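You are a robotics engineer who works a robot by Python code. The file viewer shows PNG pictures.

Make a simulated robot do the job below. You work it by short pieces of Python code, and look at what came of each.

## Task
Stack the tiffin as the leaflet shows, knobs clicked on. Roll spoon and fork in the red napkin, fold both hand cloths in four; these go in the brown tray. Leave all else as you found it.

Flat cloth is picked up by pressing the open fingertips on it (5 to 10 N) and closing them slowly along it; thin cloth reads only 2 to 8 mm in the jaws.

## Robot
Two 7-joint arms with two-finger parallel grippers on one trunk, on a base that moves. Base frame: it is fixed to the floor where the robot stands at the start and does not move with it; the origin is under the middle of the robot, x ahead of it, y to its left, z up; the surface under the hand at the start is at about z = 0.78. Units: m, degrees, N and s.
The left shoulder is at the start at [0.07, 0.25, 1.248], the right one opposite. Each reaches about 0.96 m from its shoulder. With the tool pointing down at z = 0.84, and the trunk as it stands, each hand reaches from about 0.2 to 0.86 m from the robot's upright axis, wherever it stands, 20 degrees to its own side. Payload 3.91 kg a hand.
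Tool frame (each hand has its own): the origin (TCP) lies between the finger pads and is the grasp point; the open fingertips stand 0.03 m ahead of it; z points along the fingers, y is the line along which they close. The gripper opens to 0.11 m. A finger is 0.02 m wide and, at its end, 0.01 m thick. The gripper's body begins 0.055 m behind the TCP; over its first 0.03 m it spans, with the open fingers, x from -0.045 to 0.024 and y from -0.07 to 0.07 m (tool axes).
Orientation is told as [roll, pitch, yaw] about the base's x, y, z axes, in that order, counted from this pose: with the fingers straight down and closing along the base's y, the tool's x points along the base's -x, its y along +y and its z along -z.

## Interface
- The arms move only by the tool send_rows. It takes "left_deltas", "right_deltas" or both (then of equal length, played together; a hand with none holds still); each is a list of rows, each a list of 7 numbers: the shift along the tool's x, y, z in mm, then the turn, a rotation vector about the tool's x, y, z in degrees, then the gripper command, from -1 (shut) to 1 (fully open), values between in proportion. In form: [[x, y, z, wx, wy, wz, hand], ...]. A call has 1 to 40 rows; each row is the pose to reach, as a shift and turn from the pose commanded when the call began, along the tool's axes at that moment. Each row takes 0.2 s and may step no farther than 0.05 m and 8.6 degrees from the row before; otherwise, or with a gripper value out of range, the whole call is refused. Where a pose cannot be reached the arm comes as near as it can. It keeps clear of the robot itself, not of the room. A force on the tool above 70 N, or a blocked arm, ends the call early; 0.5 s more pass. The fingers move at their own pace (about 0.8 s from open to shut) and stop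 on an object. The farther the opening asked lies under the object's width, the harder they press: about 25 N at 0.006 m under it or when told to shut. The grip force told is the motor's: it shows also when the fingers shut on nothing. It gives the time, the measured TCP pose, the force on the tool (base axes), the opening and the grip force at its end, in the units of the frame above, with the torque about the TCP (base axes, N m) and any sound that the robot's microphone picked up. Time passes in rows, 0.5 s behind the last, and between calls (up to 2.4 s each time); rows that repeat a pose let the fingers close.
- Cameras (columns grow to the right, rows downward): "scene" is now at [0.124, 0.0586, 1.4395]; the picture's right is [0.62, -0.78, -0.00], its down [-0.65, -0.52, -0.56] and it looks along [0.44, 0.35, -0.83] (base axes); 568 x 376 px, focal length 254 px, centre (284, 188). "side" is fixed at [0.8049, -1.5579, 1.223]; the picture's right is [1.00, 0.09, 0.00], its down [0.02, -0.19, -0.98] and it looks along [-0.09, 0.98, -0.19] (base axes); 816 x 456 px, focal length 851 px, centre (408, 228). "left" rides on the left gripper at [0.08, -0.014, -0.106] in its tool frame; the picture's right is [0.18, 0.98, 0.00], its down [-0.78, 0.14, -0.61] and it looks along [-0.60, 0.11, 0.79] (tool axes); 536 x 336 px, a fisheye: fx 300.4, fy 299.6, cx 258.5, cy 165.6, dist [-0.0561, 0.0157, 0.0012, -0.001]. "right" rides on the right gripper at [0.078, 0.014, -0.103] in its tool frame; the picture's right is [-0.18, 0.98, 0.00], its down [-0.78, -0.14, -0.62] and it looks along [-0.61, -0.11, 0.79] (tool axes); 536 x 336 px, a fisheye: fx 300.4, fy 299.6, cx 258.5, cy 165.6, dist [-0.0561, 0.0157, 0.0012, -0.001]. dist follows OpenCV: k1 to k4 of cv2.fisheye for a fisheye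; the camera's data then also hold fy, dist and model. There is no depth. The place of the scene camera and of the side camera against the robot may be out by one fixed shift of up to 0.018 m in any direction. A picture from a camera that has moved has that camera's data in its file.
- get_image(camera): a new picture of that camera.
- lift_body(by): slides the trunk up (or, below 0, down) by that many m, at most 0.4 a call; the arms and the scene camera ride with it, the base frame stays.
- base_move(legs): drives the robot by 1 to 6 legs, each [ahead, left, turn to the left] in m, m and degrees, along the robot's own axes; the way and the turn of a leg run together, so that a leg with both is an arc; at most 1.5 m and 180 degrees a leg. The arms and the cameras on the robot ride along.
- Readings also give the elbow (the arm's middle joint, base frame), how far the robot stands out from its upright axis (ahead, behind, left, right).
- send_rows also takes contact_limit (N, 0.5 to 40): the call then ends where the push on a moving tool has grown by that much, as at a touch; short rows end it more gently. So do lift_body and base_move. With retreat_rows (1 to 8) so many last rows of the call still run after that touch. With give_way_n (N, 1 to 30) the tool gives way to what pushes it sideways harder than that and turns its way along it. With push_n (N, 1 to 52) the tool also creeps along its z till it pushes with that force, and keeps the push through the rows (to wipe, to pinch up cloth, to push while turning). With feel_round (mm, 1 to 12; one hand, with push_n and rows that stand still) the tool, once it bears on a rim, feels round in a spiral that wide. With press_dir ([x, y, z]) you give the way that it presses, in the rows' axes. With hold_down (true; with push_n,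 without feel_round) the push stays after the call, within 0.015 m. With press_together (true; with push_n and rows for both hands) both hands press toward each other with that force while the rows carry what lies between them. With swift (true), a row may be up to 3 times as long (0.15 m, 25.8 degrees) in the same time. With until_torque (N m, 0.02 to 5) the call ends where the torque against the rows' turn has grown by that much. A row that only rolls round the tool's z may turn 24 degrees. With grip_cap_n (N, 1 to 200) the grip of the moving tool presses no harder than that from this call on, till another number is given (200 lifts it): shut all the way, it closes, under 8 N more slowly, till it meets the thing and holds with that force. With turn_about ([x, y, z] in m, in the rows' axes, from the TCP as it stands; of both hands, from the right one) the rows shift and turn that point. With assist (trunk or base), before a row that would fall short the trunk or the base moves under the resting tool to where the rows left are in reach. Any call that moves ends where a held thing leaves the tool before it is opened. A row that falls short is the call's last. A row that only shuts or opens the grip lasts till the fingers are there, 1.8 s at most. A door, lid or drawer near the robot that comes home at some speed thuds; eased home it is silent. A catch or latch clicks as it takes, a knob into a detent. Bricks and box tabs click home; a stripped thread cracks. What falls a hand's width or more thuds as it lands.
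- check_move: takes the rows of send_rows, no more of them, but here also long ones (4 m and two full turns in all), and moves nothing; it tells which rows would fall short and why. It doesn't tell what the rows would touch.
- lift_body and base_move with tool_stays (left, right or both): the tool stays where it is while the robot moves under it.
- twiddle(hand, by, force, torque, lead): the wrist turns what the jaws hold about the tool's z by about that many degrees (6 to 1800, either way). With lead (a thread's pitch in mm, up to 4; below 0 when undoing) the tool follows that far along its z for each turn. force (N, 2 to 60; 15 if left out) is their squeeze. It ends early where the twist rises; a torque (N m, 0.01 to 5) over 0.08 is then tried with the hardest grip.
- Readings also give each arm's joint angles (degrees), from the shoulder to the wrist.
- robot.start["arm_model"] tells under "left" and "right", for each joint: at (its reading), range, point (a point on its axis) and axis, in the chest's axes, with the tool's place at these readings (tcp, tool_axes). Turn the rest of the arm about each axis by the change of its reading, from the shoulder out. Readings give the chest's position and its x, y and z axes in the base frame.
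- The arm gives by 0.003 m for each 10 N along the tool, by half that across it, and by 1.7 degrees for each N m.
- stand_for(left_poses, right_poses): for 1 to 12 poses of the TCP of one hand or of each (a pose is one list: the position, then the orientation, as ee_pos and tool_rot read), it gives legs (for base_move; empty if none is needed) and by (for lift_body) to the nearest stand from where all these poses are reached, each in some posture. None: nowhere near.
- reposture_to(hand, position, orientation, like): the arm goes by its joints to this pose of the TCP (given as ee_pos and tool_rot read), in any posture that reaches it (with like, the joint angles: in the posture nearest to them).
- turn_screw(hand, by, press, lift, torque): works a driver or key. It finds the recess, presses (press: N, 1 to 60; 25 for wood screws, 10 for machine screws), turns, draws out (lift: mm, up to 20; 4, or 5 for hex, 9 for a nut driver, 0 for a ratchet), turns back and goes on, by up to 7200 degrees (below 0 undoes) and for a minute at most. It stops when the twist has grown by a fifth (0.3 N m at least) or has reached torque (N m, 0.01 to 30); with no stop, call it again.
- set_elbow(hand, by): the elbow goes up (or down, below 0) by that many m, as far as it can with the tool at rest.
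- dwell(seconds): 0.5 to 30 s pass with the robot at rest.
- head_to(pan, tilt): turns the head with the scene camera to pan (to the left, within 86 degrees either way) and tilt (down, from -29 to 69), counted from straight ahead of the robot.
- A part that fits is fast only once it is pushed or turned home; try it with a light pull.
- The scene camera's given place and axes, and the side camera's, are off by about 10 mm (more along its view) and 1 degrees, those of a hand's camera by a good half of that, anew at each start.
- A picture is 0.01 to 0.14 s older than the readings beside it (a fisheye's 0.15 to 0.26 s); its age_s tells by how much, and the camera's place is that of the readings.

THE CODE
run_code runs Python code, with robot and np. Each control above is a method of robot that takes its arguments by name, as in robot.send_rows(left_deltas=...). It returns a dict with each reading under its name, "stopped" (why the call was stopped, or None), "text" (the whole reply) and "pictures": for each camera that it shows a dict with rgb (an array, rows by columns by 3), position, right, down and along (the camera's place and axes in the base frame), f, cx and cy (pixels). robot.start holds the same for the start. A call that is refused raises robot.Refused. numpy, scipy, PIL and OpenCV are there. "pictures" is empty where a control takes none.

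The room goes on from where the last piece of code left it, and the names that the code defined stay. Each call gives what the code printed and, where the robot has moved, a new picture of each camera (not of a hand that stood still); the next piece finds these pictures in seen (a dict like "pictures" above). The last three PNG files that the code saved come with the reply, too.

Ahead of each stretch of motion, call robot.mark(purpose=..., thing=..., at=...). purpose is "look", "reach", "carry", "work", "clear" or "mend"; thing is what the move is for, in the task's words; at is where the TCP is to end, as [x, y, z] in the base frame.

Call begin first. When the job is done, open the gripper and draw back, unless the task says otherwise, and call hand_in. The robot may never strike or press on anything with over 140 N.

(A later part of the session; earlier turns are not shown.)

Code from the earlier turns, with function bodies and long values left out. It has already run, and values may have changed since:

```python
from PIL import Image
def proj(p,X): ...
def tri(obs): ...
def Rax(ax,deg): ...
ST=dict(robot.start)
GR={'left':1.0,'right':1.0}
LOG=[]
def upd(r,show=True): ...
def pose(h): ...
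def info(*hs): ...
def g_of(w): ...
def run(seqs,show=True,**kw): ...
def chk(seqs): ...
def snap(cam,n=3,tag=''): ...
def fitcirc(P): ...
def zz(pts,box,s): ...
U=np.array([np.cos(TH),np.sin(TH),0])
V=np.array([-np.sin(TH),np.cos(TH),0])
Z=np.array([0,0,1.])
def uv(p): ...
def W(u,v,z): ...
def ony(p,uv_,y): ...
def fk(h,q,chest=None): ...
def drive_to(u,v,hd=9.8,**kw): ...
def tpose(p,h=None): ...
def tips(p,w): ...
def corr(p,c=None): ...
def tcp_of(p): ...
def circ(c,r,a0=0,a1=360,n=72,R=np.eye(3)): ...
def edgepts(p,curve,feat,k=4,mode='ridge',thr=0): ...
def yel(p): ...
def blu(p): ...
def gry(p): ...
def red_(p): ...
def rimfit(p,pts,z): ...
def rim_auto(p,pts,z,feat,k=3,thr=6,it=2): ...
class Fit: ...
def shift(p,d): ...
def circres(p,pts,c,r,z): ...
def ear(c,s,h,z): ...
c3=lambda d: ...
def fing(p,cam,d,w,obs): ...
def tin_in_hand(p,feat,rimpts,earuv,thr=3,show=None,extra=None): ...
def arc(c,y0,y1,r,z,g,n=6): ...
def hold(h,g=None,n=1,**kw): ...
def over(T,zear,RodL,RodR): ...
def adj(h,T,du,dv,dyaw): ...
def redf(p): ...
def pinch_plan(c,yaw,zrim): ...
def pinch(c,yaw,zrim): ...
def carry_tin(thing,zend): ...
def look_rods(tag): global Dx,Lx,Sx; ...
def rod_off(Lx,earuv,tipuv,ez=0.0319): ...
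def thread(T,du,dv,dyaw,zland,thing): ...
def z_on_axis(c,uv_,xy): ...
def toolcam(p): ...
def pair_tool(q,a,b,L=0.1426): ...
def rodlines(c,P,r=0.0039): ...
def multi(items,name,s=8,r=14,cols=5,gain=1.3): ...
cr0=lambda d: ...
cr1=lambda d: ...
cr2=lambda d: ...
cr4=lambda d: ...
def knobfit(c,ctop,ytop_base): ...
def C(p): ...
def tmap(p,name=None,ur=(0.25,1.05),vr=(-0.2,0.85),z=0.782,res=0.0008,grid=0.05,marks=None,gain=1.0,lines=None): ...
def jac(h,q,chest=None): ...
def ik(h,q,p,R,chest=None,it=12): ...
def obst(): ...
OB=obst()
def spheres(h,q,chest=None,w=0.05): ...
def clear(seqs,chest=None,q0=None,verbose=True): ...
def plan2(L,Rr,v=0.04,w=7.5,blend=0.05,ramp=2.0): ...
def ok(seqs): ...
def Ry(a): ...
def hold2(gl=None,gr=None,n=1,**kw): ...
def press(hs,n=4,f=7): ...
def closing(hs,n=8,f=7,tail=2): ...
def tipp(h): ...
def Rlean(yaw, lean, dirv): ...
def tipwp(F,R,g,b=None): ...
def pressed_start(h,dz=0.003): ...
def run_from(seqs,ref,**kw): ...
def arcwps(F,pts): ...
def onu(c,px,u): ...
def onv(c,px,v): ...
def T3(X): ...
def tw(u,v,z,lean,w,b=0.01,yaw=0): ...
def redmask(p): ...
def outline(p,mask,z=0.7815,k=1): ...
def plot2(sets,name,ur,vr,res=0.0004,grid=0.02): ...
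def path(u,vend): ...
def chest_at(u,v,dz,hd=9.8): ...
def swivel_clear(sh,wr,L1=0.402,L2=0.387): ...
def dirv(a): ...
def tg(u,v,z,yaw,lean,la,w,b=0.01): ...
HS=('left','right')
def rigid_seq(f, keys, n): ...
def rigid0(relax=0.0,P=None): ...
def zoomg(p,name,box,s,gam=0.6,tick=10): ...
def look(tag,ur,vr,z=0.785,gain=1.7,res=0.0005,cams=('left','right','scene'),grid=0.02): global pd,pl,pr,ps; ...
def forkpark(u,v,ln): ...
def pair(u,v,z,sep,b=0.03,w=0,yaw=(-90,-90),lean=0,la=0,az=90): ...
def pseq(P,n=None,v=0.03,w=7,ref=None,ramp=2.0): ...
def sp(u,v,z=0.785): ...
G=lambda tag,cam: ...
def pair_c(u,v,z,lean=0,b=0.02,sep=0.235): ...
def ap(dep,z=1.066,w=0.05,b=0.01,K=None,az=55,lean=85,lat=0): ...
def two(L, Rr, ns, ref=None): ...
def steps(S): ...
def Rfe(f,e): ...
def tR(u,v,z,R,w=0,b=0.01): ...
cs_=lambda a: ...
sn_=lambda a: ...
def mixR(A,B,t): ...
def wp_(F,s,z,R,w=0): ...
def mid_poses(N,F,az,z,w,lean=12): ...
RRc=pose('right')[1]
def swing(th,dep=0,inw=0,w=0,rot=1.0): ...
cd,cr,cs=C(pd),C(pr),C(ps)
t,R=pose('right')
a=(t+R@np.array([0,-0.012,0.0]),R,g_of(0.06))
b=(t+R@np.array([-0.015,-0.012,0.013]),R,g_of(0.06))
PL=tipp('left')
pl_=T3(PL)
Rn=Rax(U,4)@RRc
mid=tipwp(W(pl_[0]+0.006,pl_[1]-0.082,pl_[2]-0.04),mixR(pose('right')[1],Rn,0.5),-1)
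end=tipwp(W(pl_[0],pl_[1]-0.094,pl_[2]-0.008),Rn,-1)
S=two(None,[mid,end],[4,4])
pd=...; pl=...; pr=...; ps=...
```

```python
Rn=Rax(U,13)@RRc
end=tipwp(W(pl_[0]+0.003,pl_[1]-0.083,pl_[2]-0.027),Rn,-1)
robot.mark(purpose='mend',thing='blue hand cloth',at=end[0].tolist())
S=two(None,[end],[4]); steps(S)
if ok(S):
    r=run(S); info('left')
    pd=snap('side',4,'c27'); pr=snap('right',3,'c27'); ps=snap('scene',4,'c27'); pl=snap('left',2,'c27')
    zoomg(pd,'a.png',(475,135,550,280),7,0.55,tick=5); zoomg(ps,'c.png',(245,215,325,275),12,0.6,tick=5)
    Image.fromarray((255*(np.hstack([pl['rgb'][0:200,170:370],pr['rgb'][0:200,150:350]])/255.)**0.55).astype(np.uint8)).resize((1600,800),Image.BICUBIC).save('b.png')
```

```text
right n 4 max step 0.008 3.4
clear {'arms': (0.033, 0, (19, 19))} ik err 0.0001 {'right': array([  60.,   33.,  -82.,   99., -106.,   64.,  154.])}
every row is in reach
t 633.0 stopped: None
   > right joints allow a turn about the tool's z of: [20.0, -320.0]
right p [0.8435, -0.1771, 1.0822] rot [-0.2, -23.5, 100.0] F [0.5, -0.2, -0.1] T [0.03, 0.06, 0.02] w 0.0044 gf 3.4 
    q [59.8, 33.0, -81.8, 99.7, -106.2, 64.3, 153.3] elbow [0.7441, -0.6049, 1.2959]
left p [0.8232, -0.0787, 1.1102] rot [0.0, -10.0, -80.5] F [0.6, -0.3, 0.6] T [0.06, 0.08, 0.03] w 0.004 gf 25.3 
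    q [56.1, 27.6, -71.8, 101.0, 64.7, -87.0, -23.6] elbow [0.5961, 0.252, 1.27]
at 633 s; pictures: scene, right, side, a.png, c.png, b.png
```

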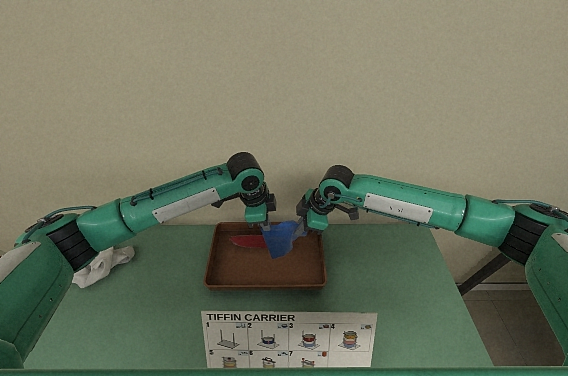

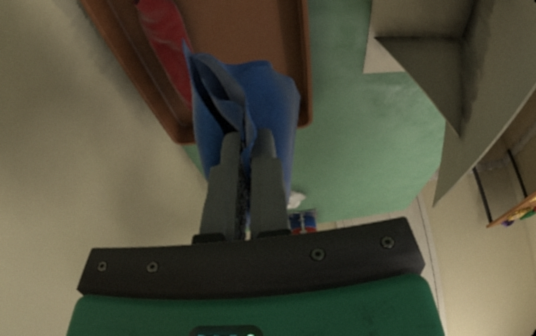

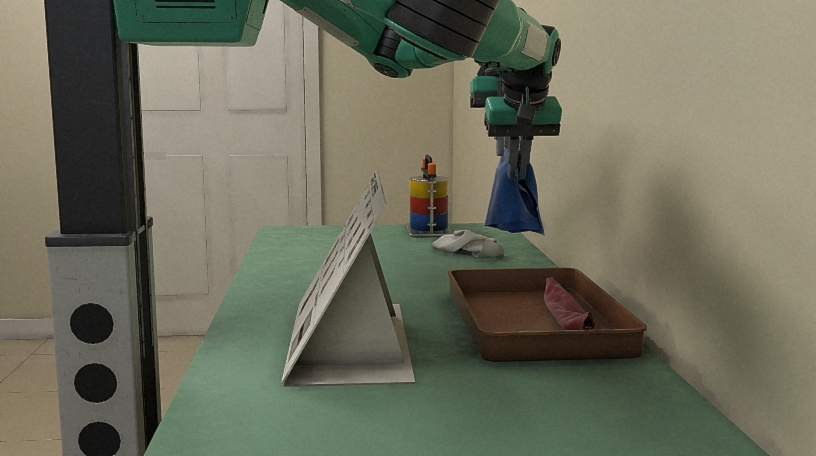

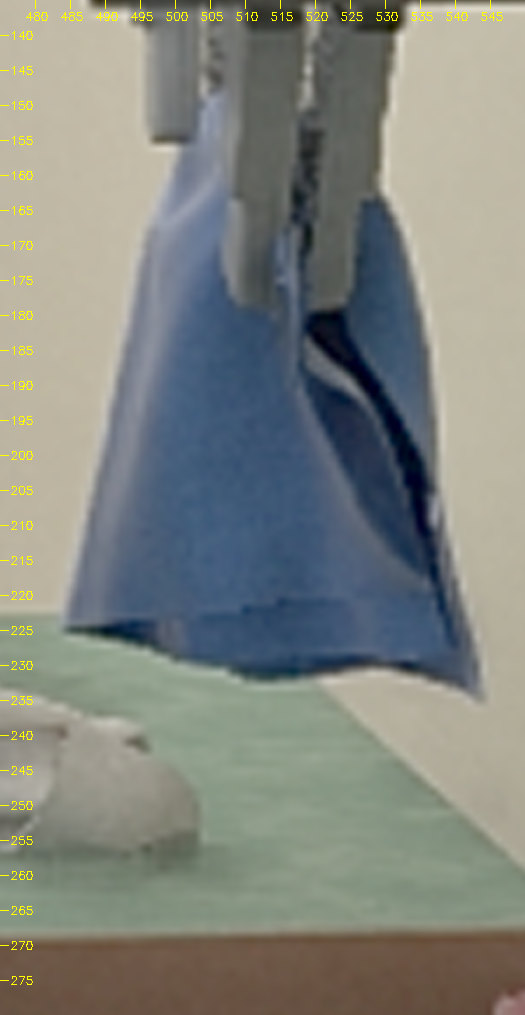

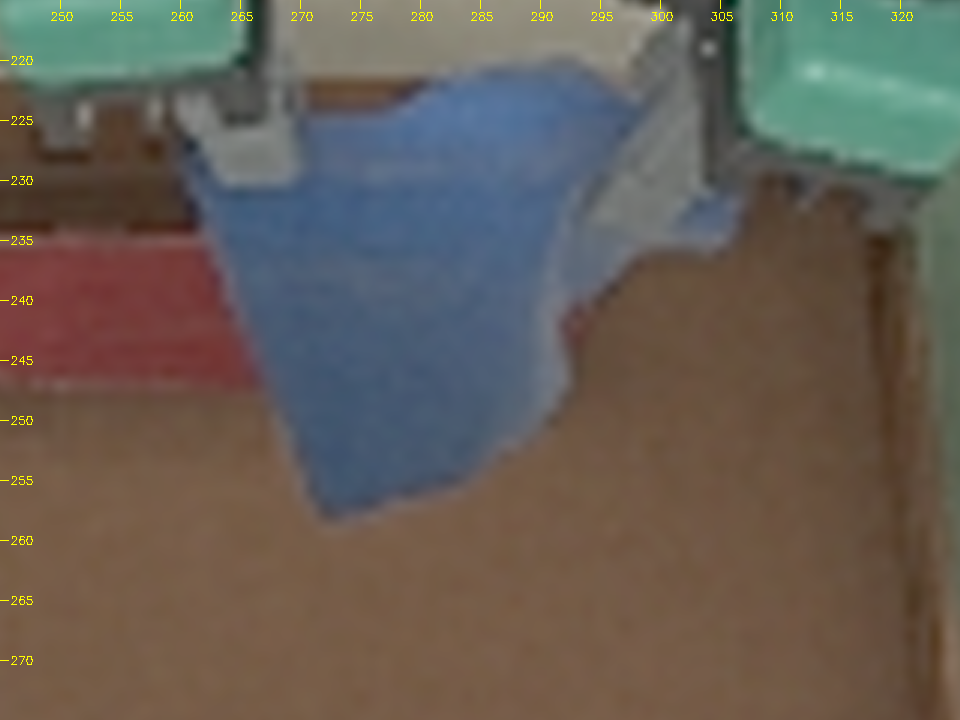

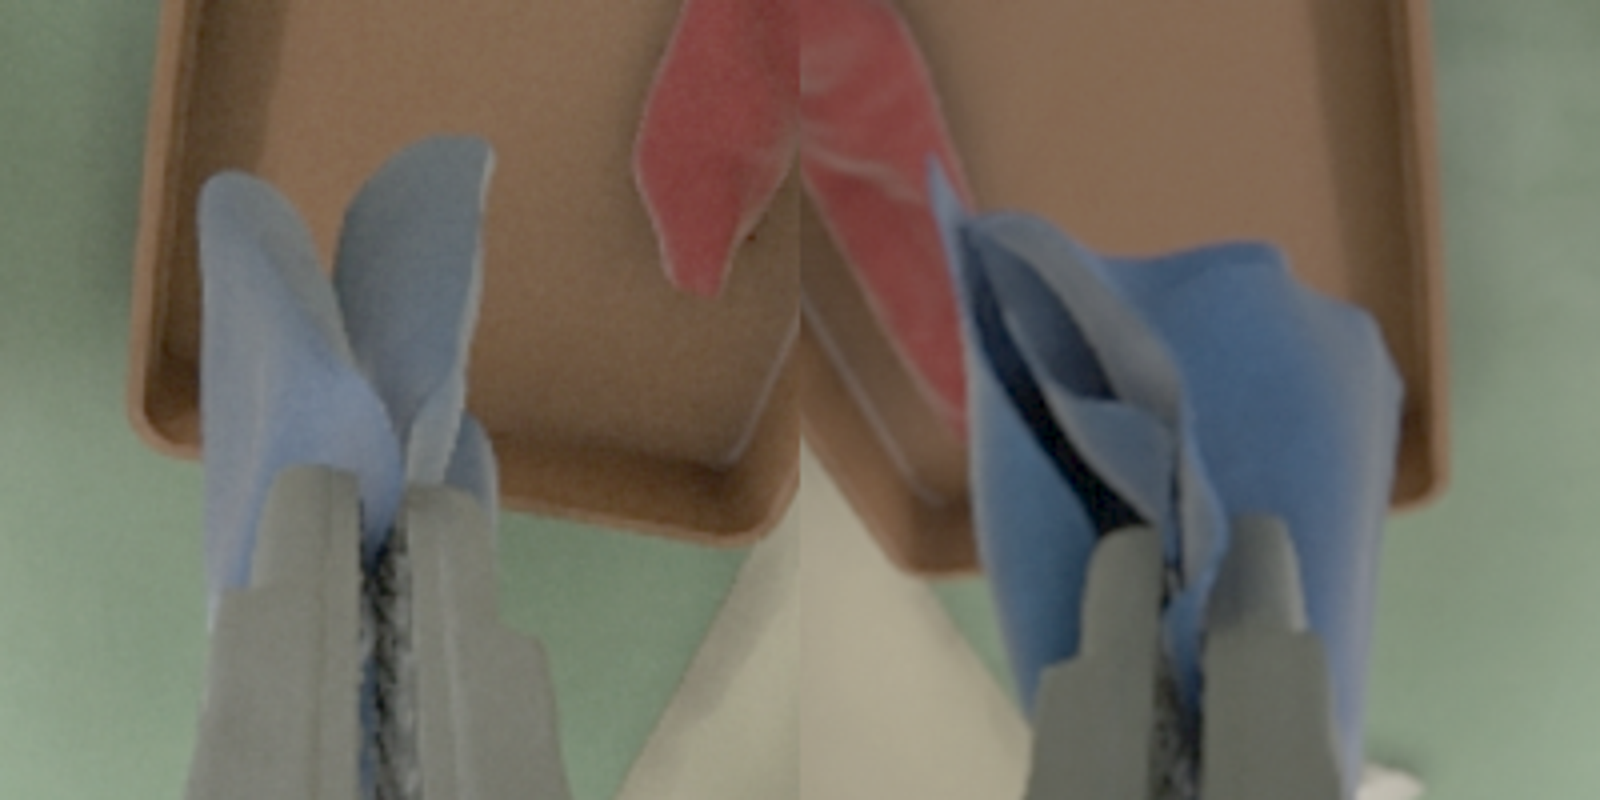

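```python
P0={h:pose(h) for h in HS}
def place_wp(u,z,lean,off,vc=-0.272,w=0,sep=0.084):
    # left tips at (u,z); right tips lie 'off' (du,dz) from them; lean>0: body toward the robot
    Rm=Rax(V,-lean); return (tipwp(W(u,vc+sep/2,z),Rm@P0['left'][1],g_of(w),0.01),tipwp(W(u+off[0],vc-sep/2,z+off[1]),Rm@P0['right'][1],g_of(w),0.01))
K=[(0.93,1.01,10,(0.005,-0.025)),(0.975,0.95,14,(0.007,-0.024)),(0.90,0.912,10,(0.008,-0.023)),(0.825,0.868,4,(0.014,-0.018)),(0.762,0.80,0,(0.022,-0.004))]
WP=[place_wp(*k) for k in K]
S=two([w[0] for w in WP],[w[1] for w in WP],[6,4,5,5,6]); steps(S)
o,Q=clear(S); print(o); ok(S)
```

```text
left n 26 max step 0.029 2.0
right n 26 max step 0.029 2.0
[0.087, 0.087, 0.088, 0.088, 0.088, 0.088, 0.088, 0.088, 0.088, 0.088, 0.088, 0.088, 0.088, 0.088, 0.087, 0.087, 0.087, 0.087, 0.087, 0.087, 0.087, 0.087, 0.087, 0.087, 0.087, 0.087]
clear {('left', 'leaflet'): (0.053, 25, 10), ('left', 'tray'): (0.021, 25, 25), ('left', 'table'): (0.095, 25), ('right', 'leaflet'): (0.075, 25, 10), ('right', 'tray'): (0.033, 25, 22), ('right', 'table'): (0.084, 25), 'arms': (0.043, 23, (19, 19))} ik err 0.0002 {'left': array([ 38.,  19., -80.,  72.,  51., -60., -35.]), 'right': array([  42.,   22.,  -87.,   67., -109.,   43.,  133.])}
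{('left', 'leaflet'): (0.053, 25, 10), ('left', 'tiffin'): (0.507, 0, 5), ('left', 'tray'): (0.021, 25, 25), ('left', 'table'): (0.095, 25), ('right', 'leaflet'): (0.075, 25, 10), ('right', 'tiffin'): (0.911, 25, 19), ('right', 'tray'): (0.033, 25, 22), ('right', 'table'): (0.084, 25), 'arms': (0.043, 23, (19, 19))}
clear {('left', 'leaflet'): (0.053, 25, 10), ('left', 'tray'): (0.021, 25, 25), ('left', 'table'): (0.095, 25), ('right', 'leaflet'): (0.075, 25, 10), ('right', 'tray'): (0.033, 25, 22), ('right', 'table'): (0.084, 25), 'arms': (0.043, 23, (19, 19))} ik err 0.0002 {'left': array([ 38.,  19., -80.,  72.,  51., -60., -35.]), 'right': array([  42.,   22.,  -87.,   67., -109.,   43.,  133.])}
every row is in reach
at 633 s; pictures: scene, side
```

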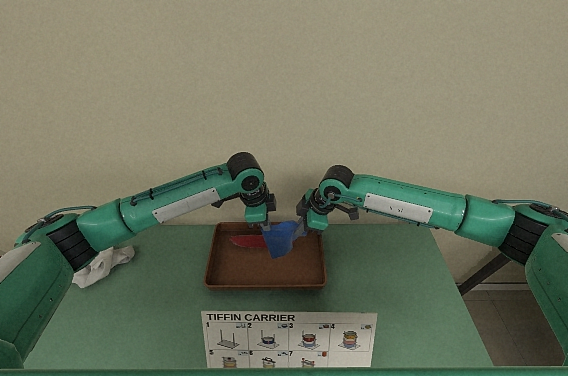

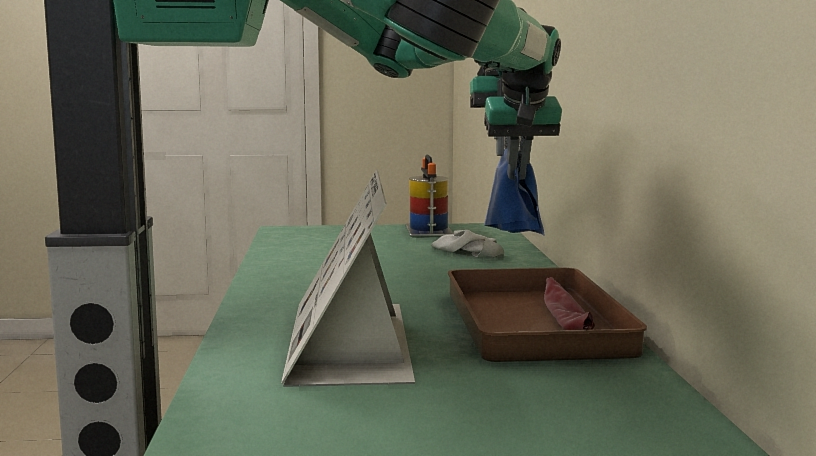

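```python
K=[(0.93,1.01,10,(0.005,-0.025)),(0.985,0.947,15,(0.007,-0.024)),(0.935,0.908,12,(0.008,-0.023)),(0.84,0.865,5,(0.014,-0.018)),(0.765,0.80,0,(0.022,-0.004))]
WP=[place_wp(*k) for k in K]
S=two([w[0] for w in WP],[w[1] for w in WP],[6,5,4,6,7]); steps(S)
robot.mark(purpose='carry',thing='blue hand cloth',at=W(0.775,-0.272,0.83).tolist())
if ok(S):
    r=run(S)
    look('c28',(0.72,0.98),(-0.40,-0.14),z=0.79,res=0.0005,cams=('left','right','scene'))
    Image.fromarray((255*(np.hstack([pl['rgb'][0:240,170:470],pr['rgb'][0:240,30:330]])/255.)**0.55).astype(np.uint8)).resize((1800,720),Image.BICUBIC).save('b.png')
    zoomg(pd,'a.png',(460,270,620,350),8,0.6)
```

```text
left n 28 max step 0.029 2.0
right n 28 max step 0.029 2.0
[0.087, 0.087, 0.088, 0.088, 0.088, 0.088, 0.088, 0.088, 0.088, 0.088, 0.088, 0.088, 0.088, 0.088, 0.087, 0.087, 0.087, 0.087, 0.087, 0.087, 0.087, 0.087, 0.087, 0.087, 0.087, 0.087, 0.087, 0.087]
clear {('left', 'leaflet'): (0.054, 27, 10), ('left', 'tray'): (0.024, 27, 25), ('left', 'table'): (0.095, 27), ('right', 'leaflet'): (0.077, 27, 10), ('right', 'tray'): (0.034, 27, 22), ('right', 'table'): (0.084, 27), 'arms': (0.043, 25, (19, 19))} ik err 0.0002 {'left': array([ 38.,  19., -80.,  71.,  51., -60., -36.]), 'right': array([  42.,   21.,  -86.,   67., -109.,   44.,  132.])}
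every row is in reach
t 639.3 stopped: None
   > left joints allow a turn about the tool's z of: [150.0, -240.0]
   > right joints allow a turn about the tool's z of: [40.0, -300.0]
left p [0.7921, -0.0911, 0.8301] rot [0.2, -10.0, -80.7] F [1.7, -1.8, 1.6] T [-0.06, 0.03, 0.02] w 0.004 gf 25.2 
    q [38.4, 18.7, -80.2, 71.9, 50.6, -60.0, -35.5] elbow [0.5441, 0.1832, 1.1681]
right p [0.8297, -0.1872, 0.8222] rot [-0.2, -23.4, 100.1] F [-0.6, 1.9, -0.6] T [-0.02, 0.03, 0.01] w 0.0046 gf 3.8 
    q [42.2, 21.7, -86.5, 67.2, -109.2, 43.4, 132.3] elbow [0.6869, -0.5419, 1.1879]
at 640 s; pictures: scene, right, left, side, c.png, b.png, a.png
```

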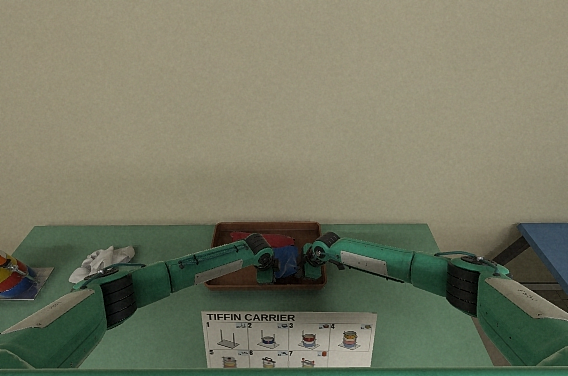

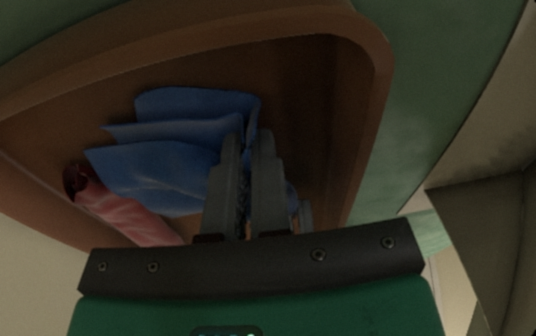

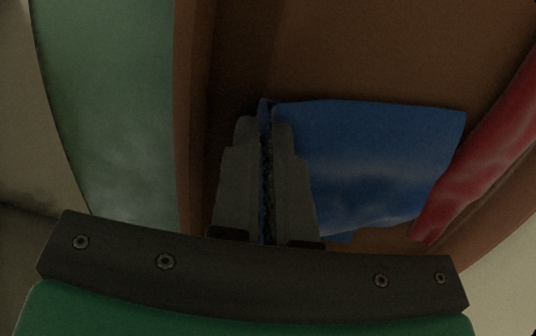

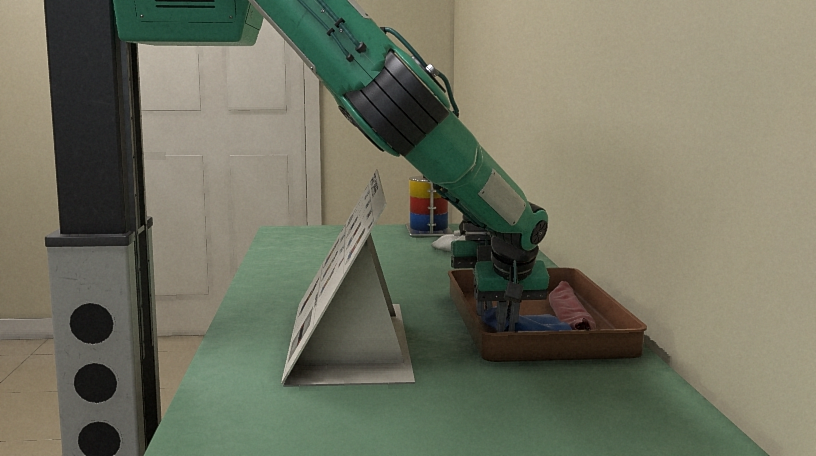

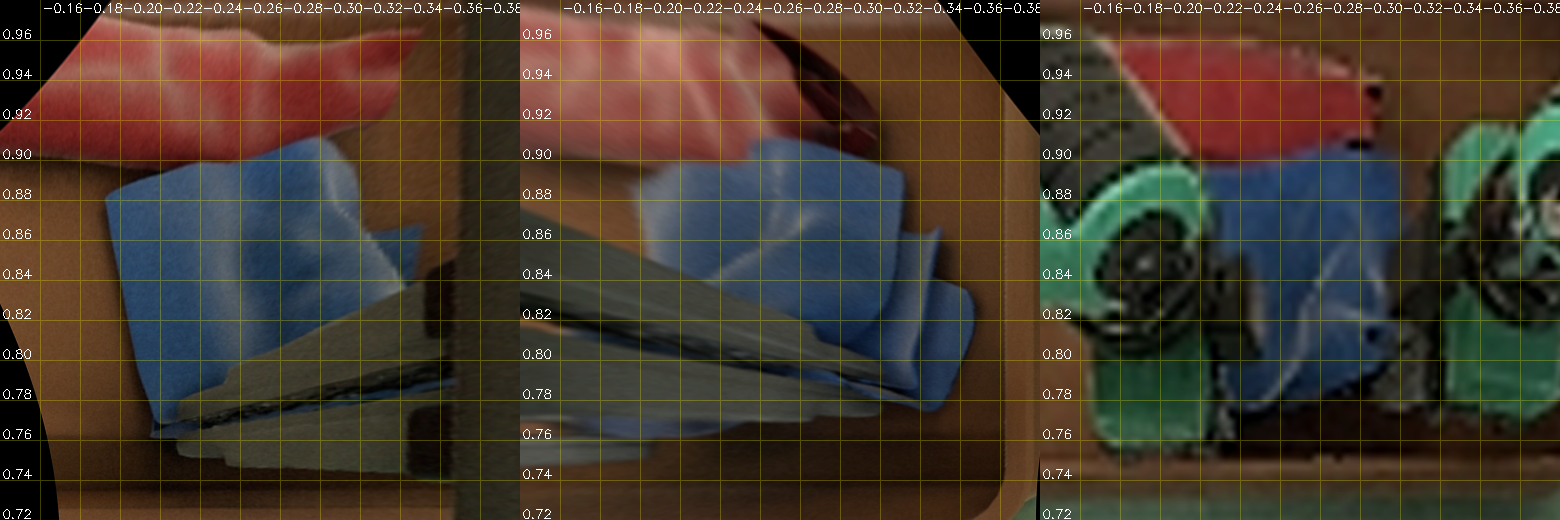

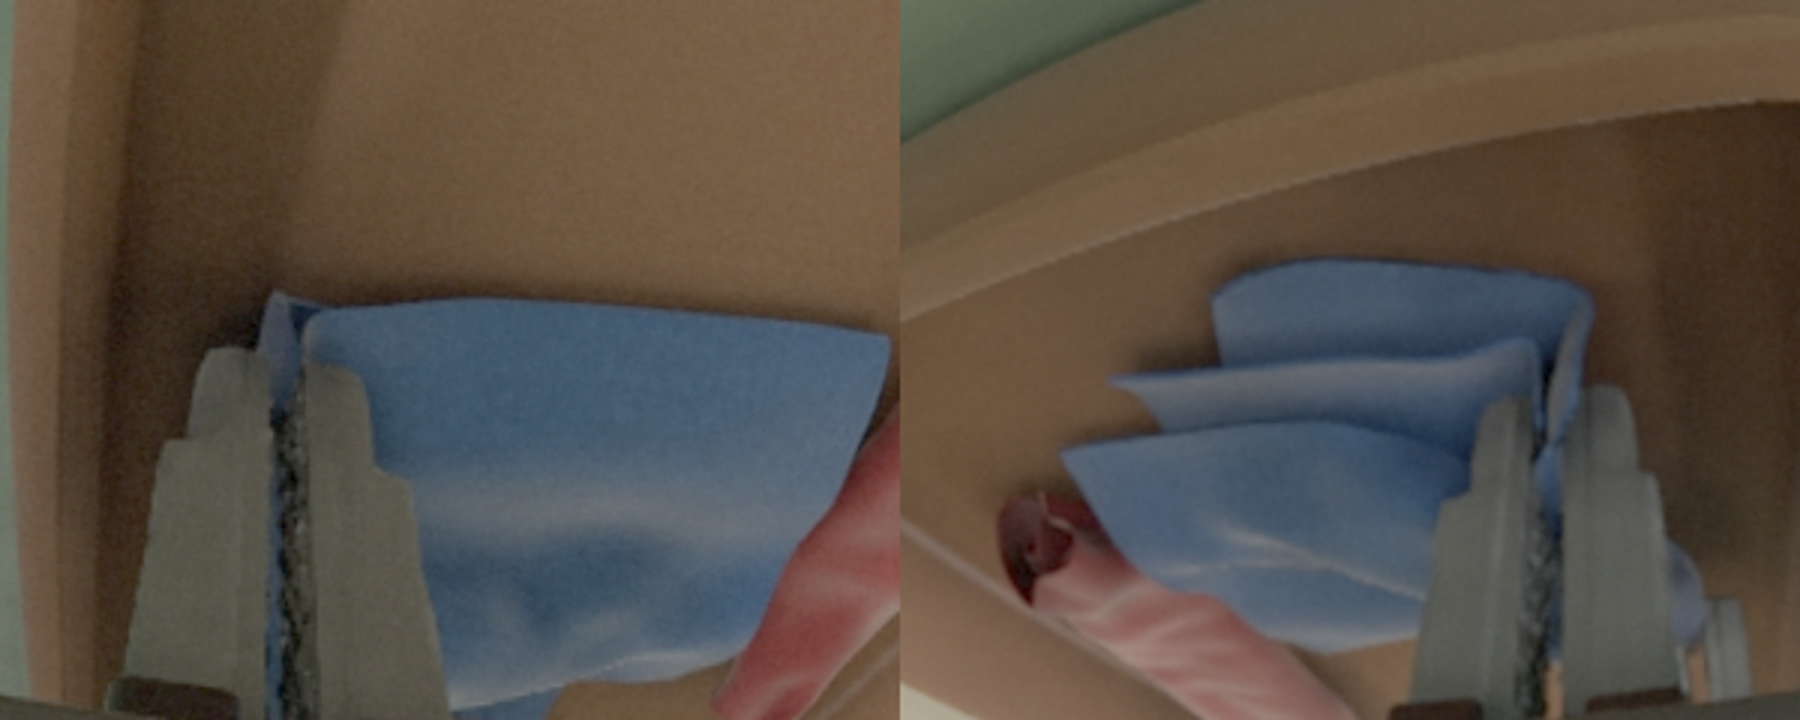

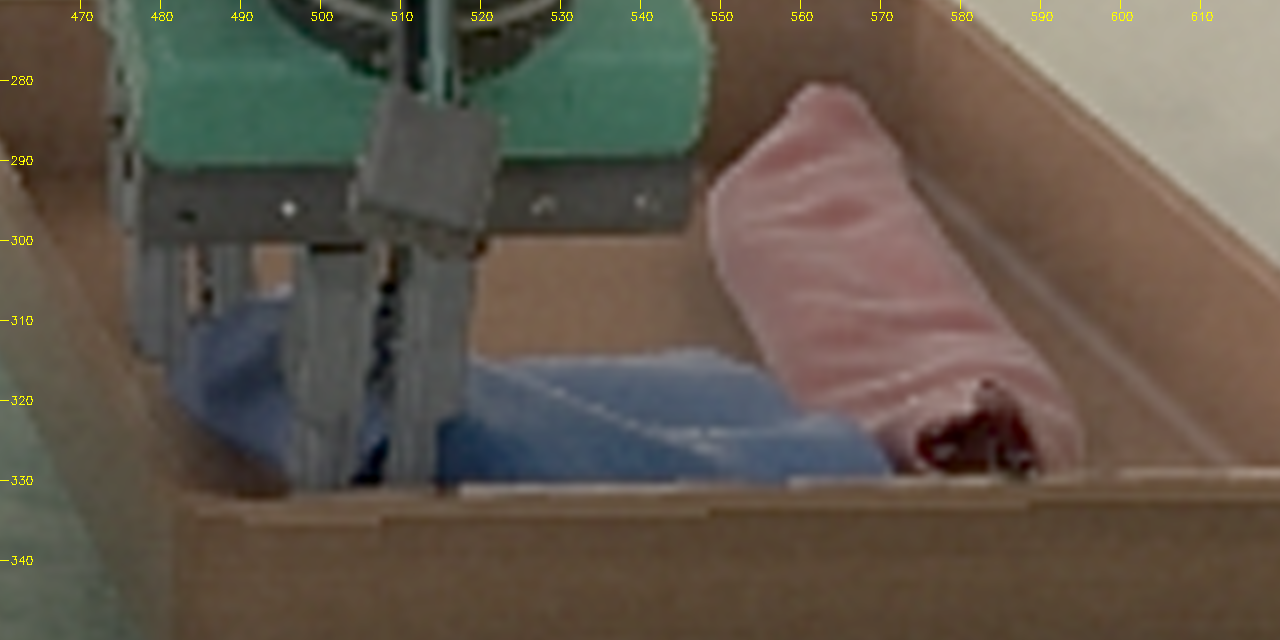

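```python
K=[(0.785,0.87,0,(0.012,-0.02)),(0.80,0.97,0,(0.005,-0.025)),(0.80,1.06,0,(0.003,-0.026))]
WP=[place_wp(*k,sep=0.082) for k in K]
S=two([w[0] for w in WP],[w[1] for w in WP],[4,4,4]); steps(S)
robot.mark(purpose='mend',thing='blue hand cloth',at=W(0.60,0.27,1.09).tolist())
if ok(S):
    r=run(S)
    look('c29',(0.70,1.02),(-0.42,0.04),z=0.79,res=0.0006,cams=('scene','right'))
    zoomg(pd,'a.png',(460,250,660,360),6,0.7)
    r=drive_to(0.06,0.265); info()
    print(T3(tipp('left')),T3(tipp('right')))
```

```text
left n 12 max step 0.032 0.1
right n 12 max step 0.031 0.1
[0.086, 0.086, 0.085, 0.085, 0.085, 0.086, 0.086, 0.086, 0.086, 0.086, 0.086, 0.086]
clear {('left', 'leaflet'): (0.057, 0, 10), ('left', 'tray'): (0.025, 0, 25), ('right', 'leaflet'): (0.077, 0, 10), ('right', 'tray'): (0.035, 0, 22), ('right', 'table'): (0.085, 0), 'arms': (0.041, 2, (19, 19))} ik err 0.0001 {'left': array([ 54.,  26., -72.,  98.,  63., -85., -25.]), 'right': array([  58.,   33.,  -82.,   97., -107.,   63.,  151.])}
every row is in reach
t 642.4 stopped: None
   > left joints allow a turn about the tool's z of: [150.0, -230.0]
   > right joints allow a turn about the tool's z of: [20.0, -320.0]
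left p [0.8279, -0.0858, 1.089] rot [-0.3, -9.8, -80.5] F [0.6, -0.1, 0.4] T [0.03, 0.05, 0.01] w 0.004 gf 25.1 
    q [54.2, 25.9, -71.7, 98.1, 62.8, -86.1, -25.0] elbow [0.5949, 0.2411, 1.2569]
right p [0.848, -0.1842, 1.0619] rot [0.4, -23.4, 99.4] F [0.6, 0.2, 0.0] T [-0.01, 0.07, 0.02] w 0.0044 gf 4.2 
    q [58.2, 33.1, -82.0, 97.5, -106.3, 63.0, 151.3] elbow [0.739, -0.607, 1.288]
t 646.5 stopped: None
robot uv [0.054  0.2718 0.    ] 9.3 stands out [0.61, 0.29, 0.48, 0.53]
left p [0.5401, 0.4078, 1.0886] rot [-0.3, -9.7, -81.3] F [0.5, -0.3, 0.5] T [0.04, 0.03, 0.01] w 0.004 gf 25.2 
    q [54.2, 25.8, -71.7, 98.1, 62.8, -86.1, -25.0] elbow [0.311, 0.739, 1.257]
right p [0.5585, 0.3099, 1.062] rot [0.0, -23.6, 98.8] F [0.2, -0.1, -0.3] T [0.02, 0.04, 0.0] w 0.0044 gf 3.9 
    q [58.2, 33.3, -82.0, 97.9, -106.7, 62.7, 151.5] elbow [0.443, -0.1112, 1.288]
[0.6014 0.3049 1.059 ] [0.6033 0.2223 1.0345]
at 647 s; pictures: scene, right, left, side, c.png, a.png
```

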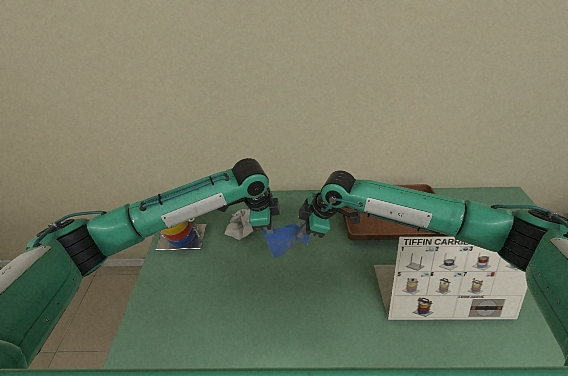

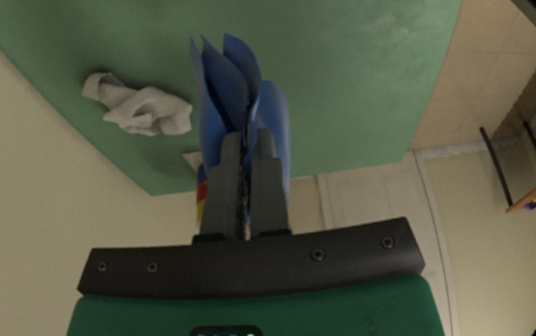

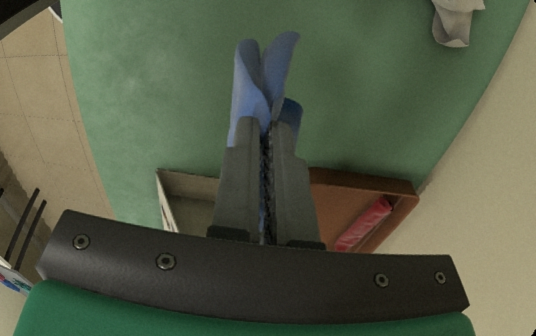

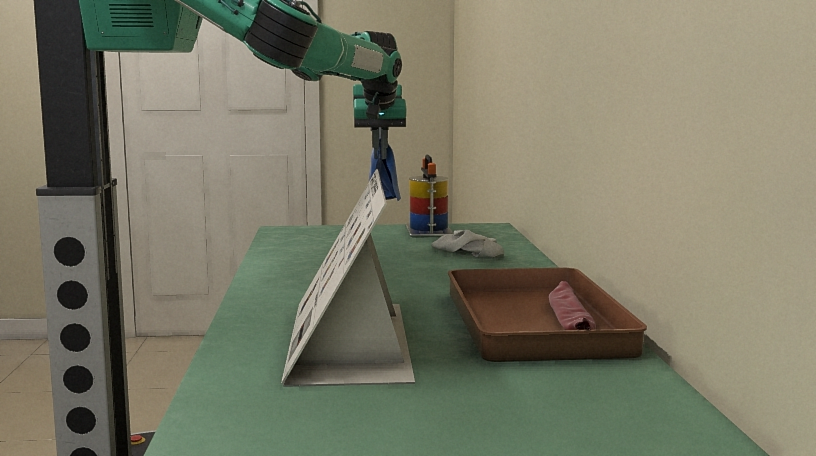

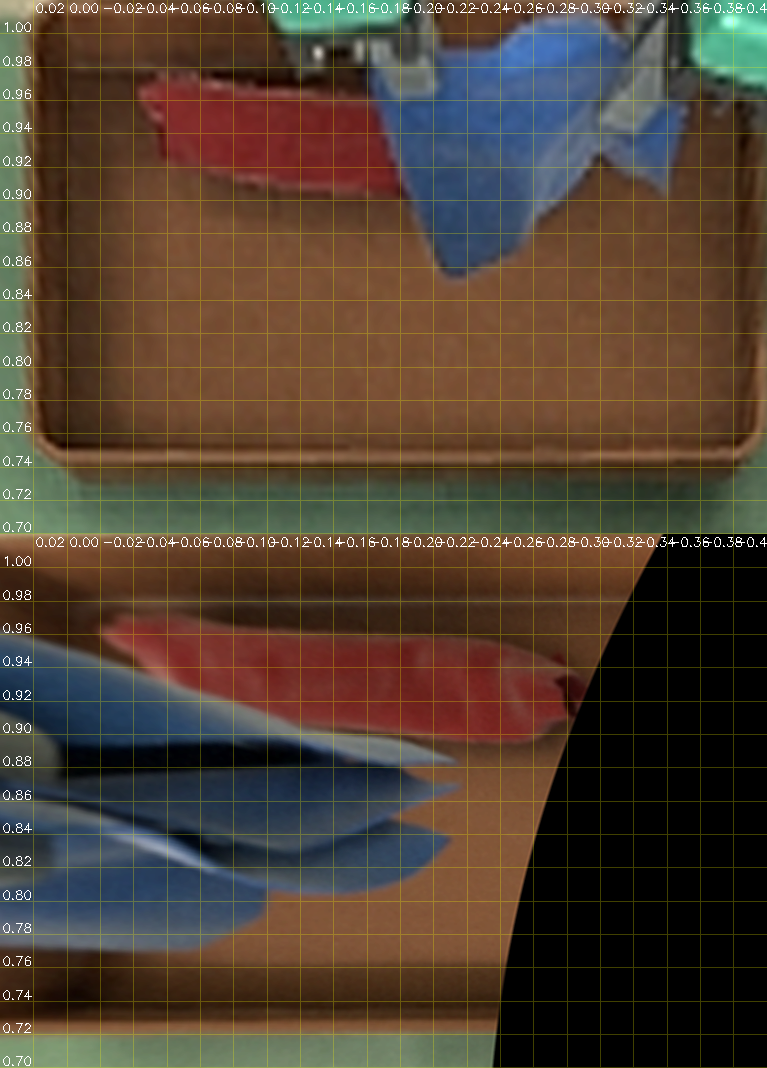

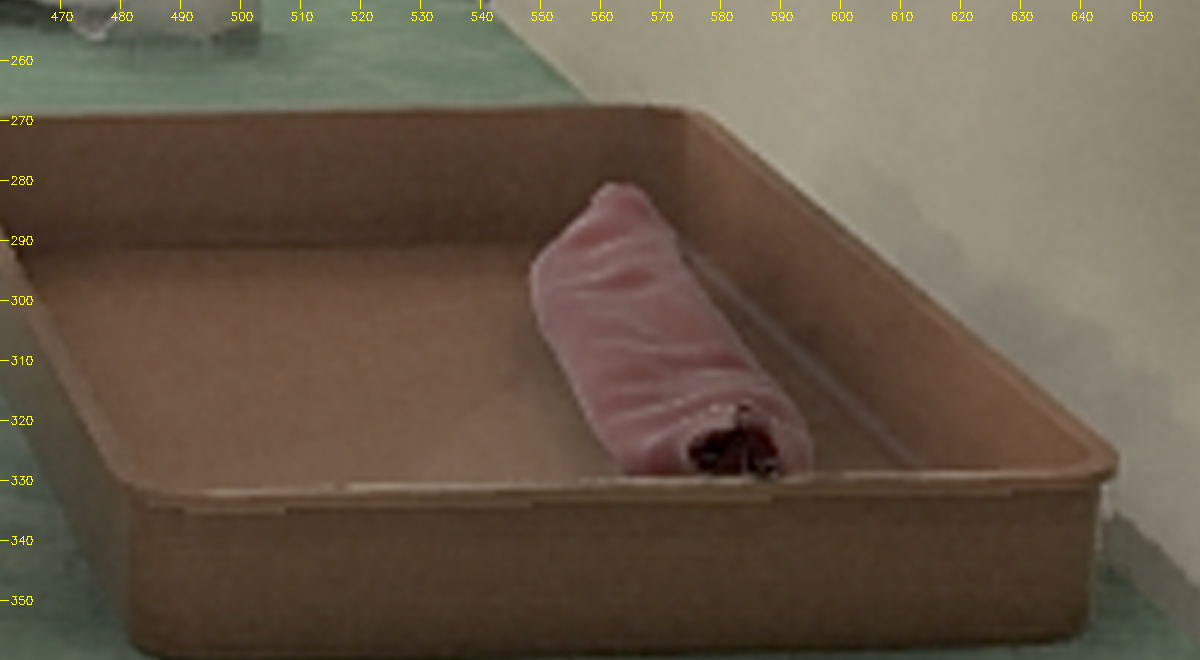

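```python
pl=snap('left',2,'r0'); pr=snap('right',2,'r0'); ps=snap('scene',4,'r0'); pd=snap('side',3,'r0')
zoomg(ps,'a.png',(0,0,568,376),2.2,0.7,50)
zoomg(pd,'b.png',(0,0,816,456),1.6,0.7,50)
Image.fromarray(np.vstack([pl['rgb'],pr['rgb']])).resize((804,1008)).save('c.png')
info('left','right')
```

```text
left p [0.5401, 0.4078, 1.0886] rot [-0.3, -9.7, -81.3] F [0.5, -0.3, 0.5] T [0.04, 0.03, 0.01] w 0.004 gf 25.2 
    q [54.2, 25.8, -71.7, 98.1, 62.8, -86.1, -25.0] elbow [0.311, 0.739, 1.257]
right p [0.5585, 0.3099, 1.062] rot [0.0, -23.6, 98.8] F [0.2, -0.1, -0.3] T [0.02, 0.04, 0.0] w 0.0044 gf 3.9 
    q [58.2, 33.3, -82.0, 97.9, -106.7, 62.7, 151.5] elbow [0.443, -0.1112, 1.288]
at 647 s; pictures: a.png, b.png, c.png
```

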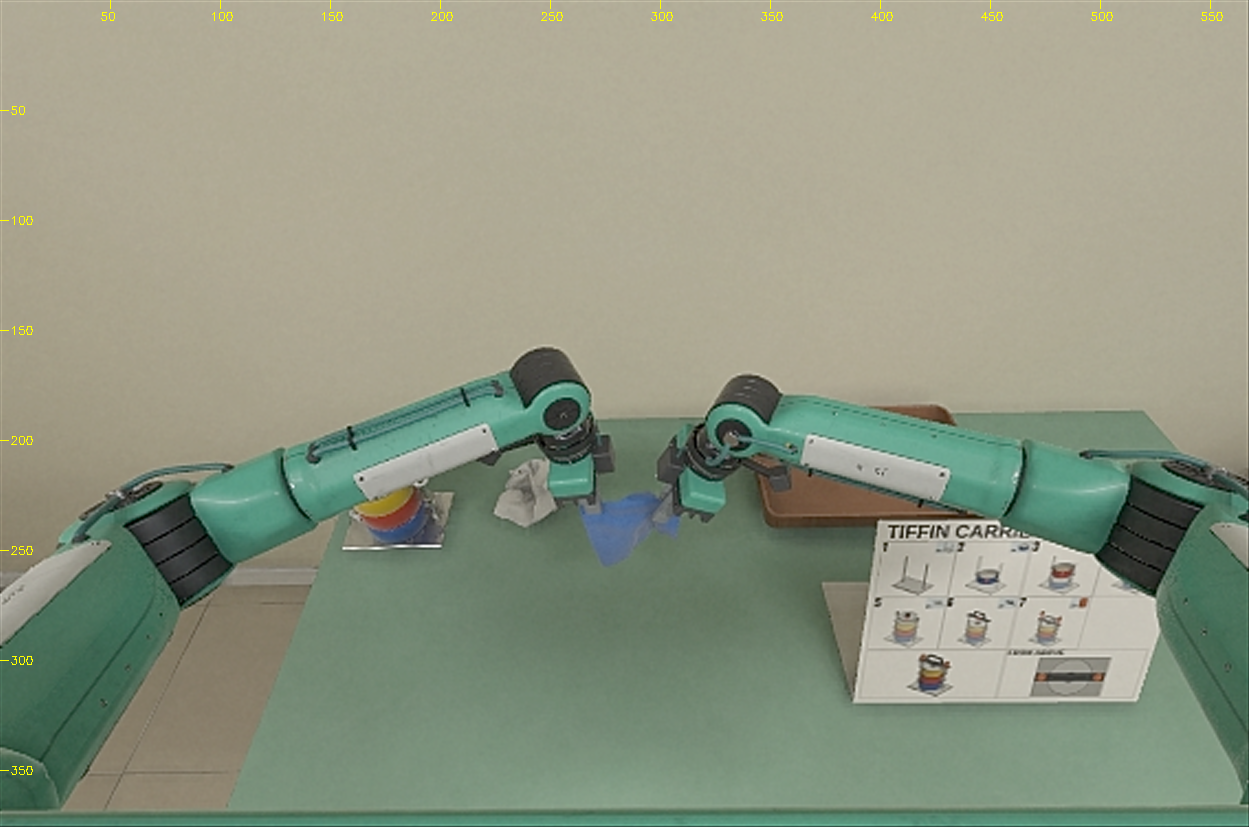

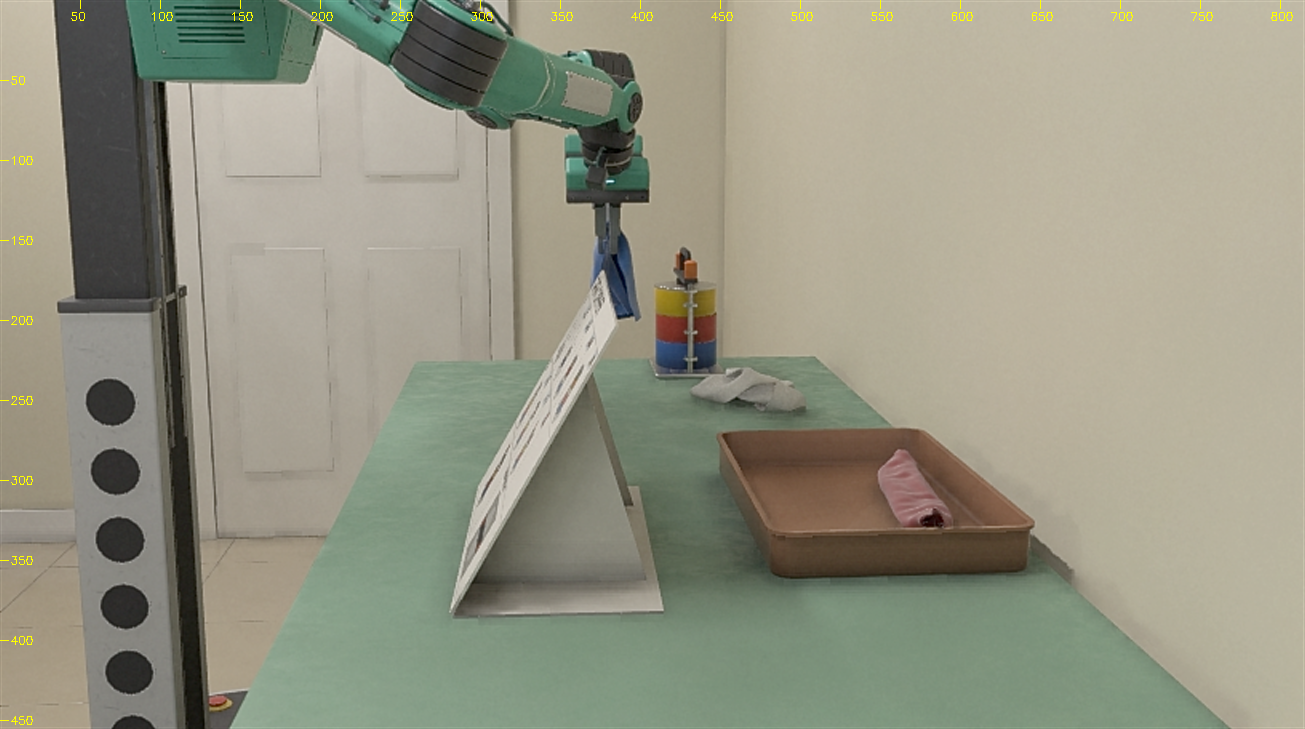

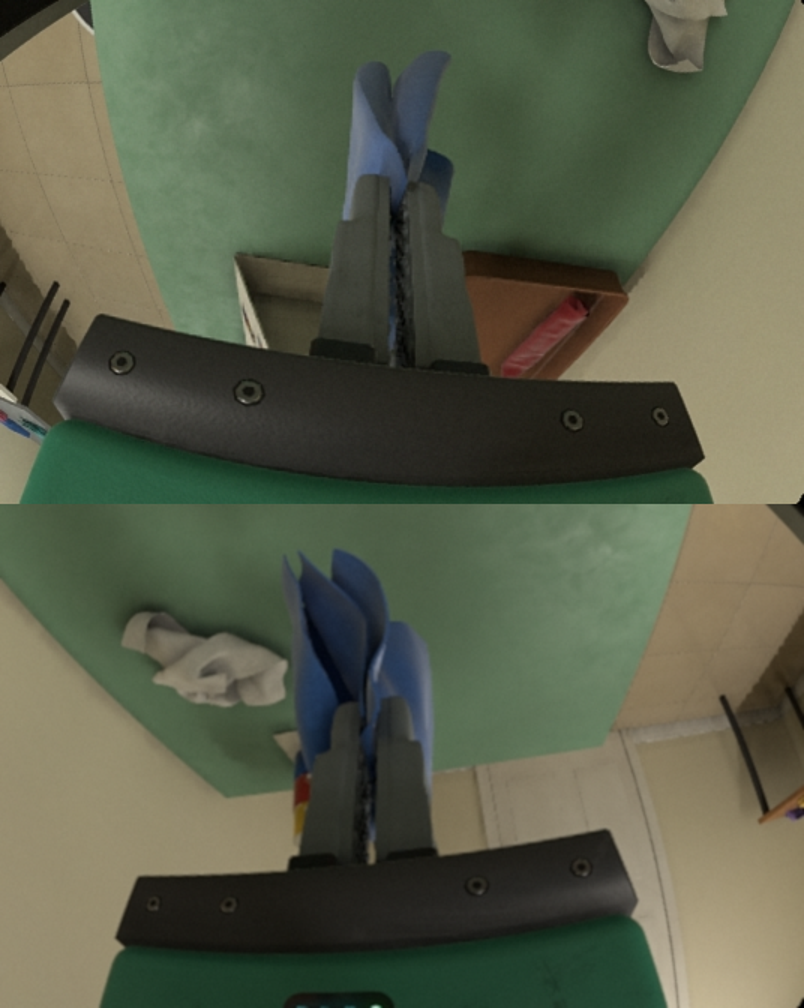

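```python
print(GR, {h:T3(tipp(h)) for h in HS}, ST['robot x, y, heading'], [k for k in ST.keys()])
print(list(OB.keys()))
print(sorted(set(p['tag'] for p in LOG))[-80:])
print([(p['tag']) for p in LOG if p['cam']=='scene'][-45:])
```

```text
{'left': -1.0, 'right': -1.0} {'left': array([0.6014, 0.3049, 1.059 ]), 'right': array([0.6033, 0.2223, 1.0345])} [0.007, 0.277, 9.3] ['stopped', 'text', 'time_s', 'left_ee_pos', 'left_tool_rot', 'left_force', 'left_wrist_torque', 'left_grip_width', 'left_gripper_force', 'left_joint angles', 'left_elbow', 'right_ee_pos', 'right_tool_rot', 'right_force', 'right_wrist_torque', 'right_grip_width', 'right_gripper_force', 'right_joint angles', 'right_elbow', 'trunk travel left (down, up)', 'robot x, y, heading', 'stands out', 'chest position', 'chest axes', 'head pan, tilt', 'pictures', 'arm_model', "right joints allow a turn about the tool's z of", 'last', "left joints allow a turn about the tool's z of", 'left_mean force', 'right_mean force', 'stopped in row 8 (left hand)', 'stopped in row 3 (left hand)', 'stopped in row 6 (left hand)', 'stopped in row 14 (left hand)', 'stopped in row 11 (left hand)', 'stopped in row 10 (left hand)', 'heard', 'stopped in row 9 (right hand)', 'stopped in row 4 (left hand)']
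['leaflet', 'tiffin', 'tray']
['edge A', 'flat2', 'fork down', 'fork down2', 'fork gripped', 'fork hover', 'fork in hand', 'fork out', 'fork over', 'handle gripped', 'hang', 'hover blue', 'hover fork', 'hover handle', 'hover knob', 'hover lid', 'hover red', 'hover spoon', 'hover yellow', 'knob gripped', 'knob on', 'knob over', 'leaflet', 'lid down', 'lid gripped', 'lid over', 'miss', 'n2a', 'n2b', 'n2c', 'n2d', 'n2e', 'n2f', 'n2g', 'n2h', 'n2i', 'n2j', 'n2k', 'n2l', 'n2m', 'n2n', 'n2o', 'n2p', 'n2p2', 'n2q', 'near corners', 'open', 'over', 'over rods', 'peel', 'pinch A', 'pre frame', 'r0', 'red down', 'red gripped', 'red over', 'reopen0', 'reopen1', 'roll down', 'roll final', 'roll grip', 'roll grip2', 'roll hover', 'roll hover2', 'roll up', 'roll up2', 'snag', 'spoon down', 'spoon gripped', 'spoon hover', 'spoon over', 'spoon up', 'start', 'thr', 'threaded', 'tiffin done', 'under', 'yel down', 'yellow gripped', 'yellow over']
['n2n', 'n2o', 'n2p', 'n2q', 'c0', 'c1', 'c2', 'c4', 'c5', 'c5', 'c5', 'c5', 'c5', 'c5', 'c6', 'c7', 'c7', 'c7', 'c7', 'c7', 'c7', 'c8', 'c9', 'c10', 'c11', 'c12', 'c13', 'c14', 'c15', 'c16', 'c17', 'c18', 'c19', 'c20', 'c21', 'c22', 'c22', 'c23', 'c24', 'c25', 'c26', 'c27', 'c28', 'c29', 'r0']
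at 647 s; pictures: none, as the robot has not moved
```

```python
robot.mark(purpose='mend',thing='blue hand cloth',at=W(0.47,0.305,0.825).tolist())
upd(robot.lift_body(by=-0.10)); print({h:T3(tipp(h)) for h in HS})
RLc,RRc=pose('left')[1],pose('right')[1]
RLe=Rlean(-90,10,dirv(90)); RRe=Rlean(-270,20,dirv(-90))
L=[tR(0.585,0.305,0.912,RLc),tR(0.535,0.305,0.855,RLc),tR(0.47,0.305,0.797,RLe)]
Rr=[tR(0.59,0.2225,0.888,RRc),tR(0.547,0.2225,0.838,RRc),tR(0.49,0.2225,0.797,RRe)]
S=two(L,Rr,[3,3,5]); steps(S)
if ok(S): run(S)
look('d0',(0.38,0.72),(0.08,0.42))
```

```text
t 648.8 stopped: None
{'left': array([0.6006, 0.3064, 0.9602]), 'right': array([0.6029, 0.2234, 0.936 ])}
left n 11 max step 0.033 0.4
right n 11 max step 0.029 1.1
[0.087, 0.086, 0.086, 0.086, 0.085, 0.085, 0.085, 0.085, 0.085, 0.085, 0.085]
clear {('left', 'table'): (0.092, 10), ('right', 'leaflet'): (0.09, 3, 11), ('right', 'table'): (0.087, 10), 'arms': (0.035, 10, (19, 19))} ik err 0.0002 {'left': array([ 37.,  28., -81., 101.,  44., -72., -17.]), 'right': array([  45.,   33.,  -90.,   99., -125.,   55.,  159.])}
every row is in reach
t 651.8 stopped: None
   > left joints allow a turn about the tool's z of: [200.0, -240.0]
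   > right joints allow a turn about the tool's z of: [60.0, -360.0]
left p [0.4104, 0.3854, 0.8262] rot [-0.3, -10.1, -80.3] F [1.1, -0.7, 1.3] T [0.0, 0.04, 0.02] w 0.004 gf 24.9 
    q [36.6, 28.0, -80.6, 101.4, 44.1, -73.0, -17.6] elbow [0.2271, 0.738, 1.0771]
right p [0.4465, 0.293, 0.8235] rot [0.1, -20.3, 99.7] F [0.2, 0.8, -0.4] T [0.0, 0.06, 0.02] w 0.0044 gf 4.4 
    q [44.2, 33.1, -89.1, 99.6, -125.7, 54.9, 158.9] elbow [0.3909, -0.119, 1.1189]
at 652 s; pictures: scene, right, left, side
```

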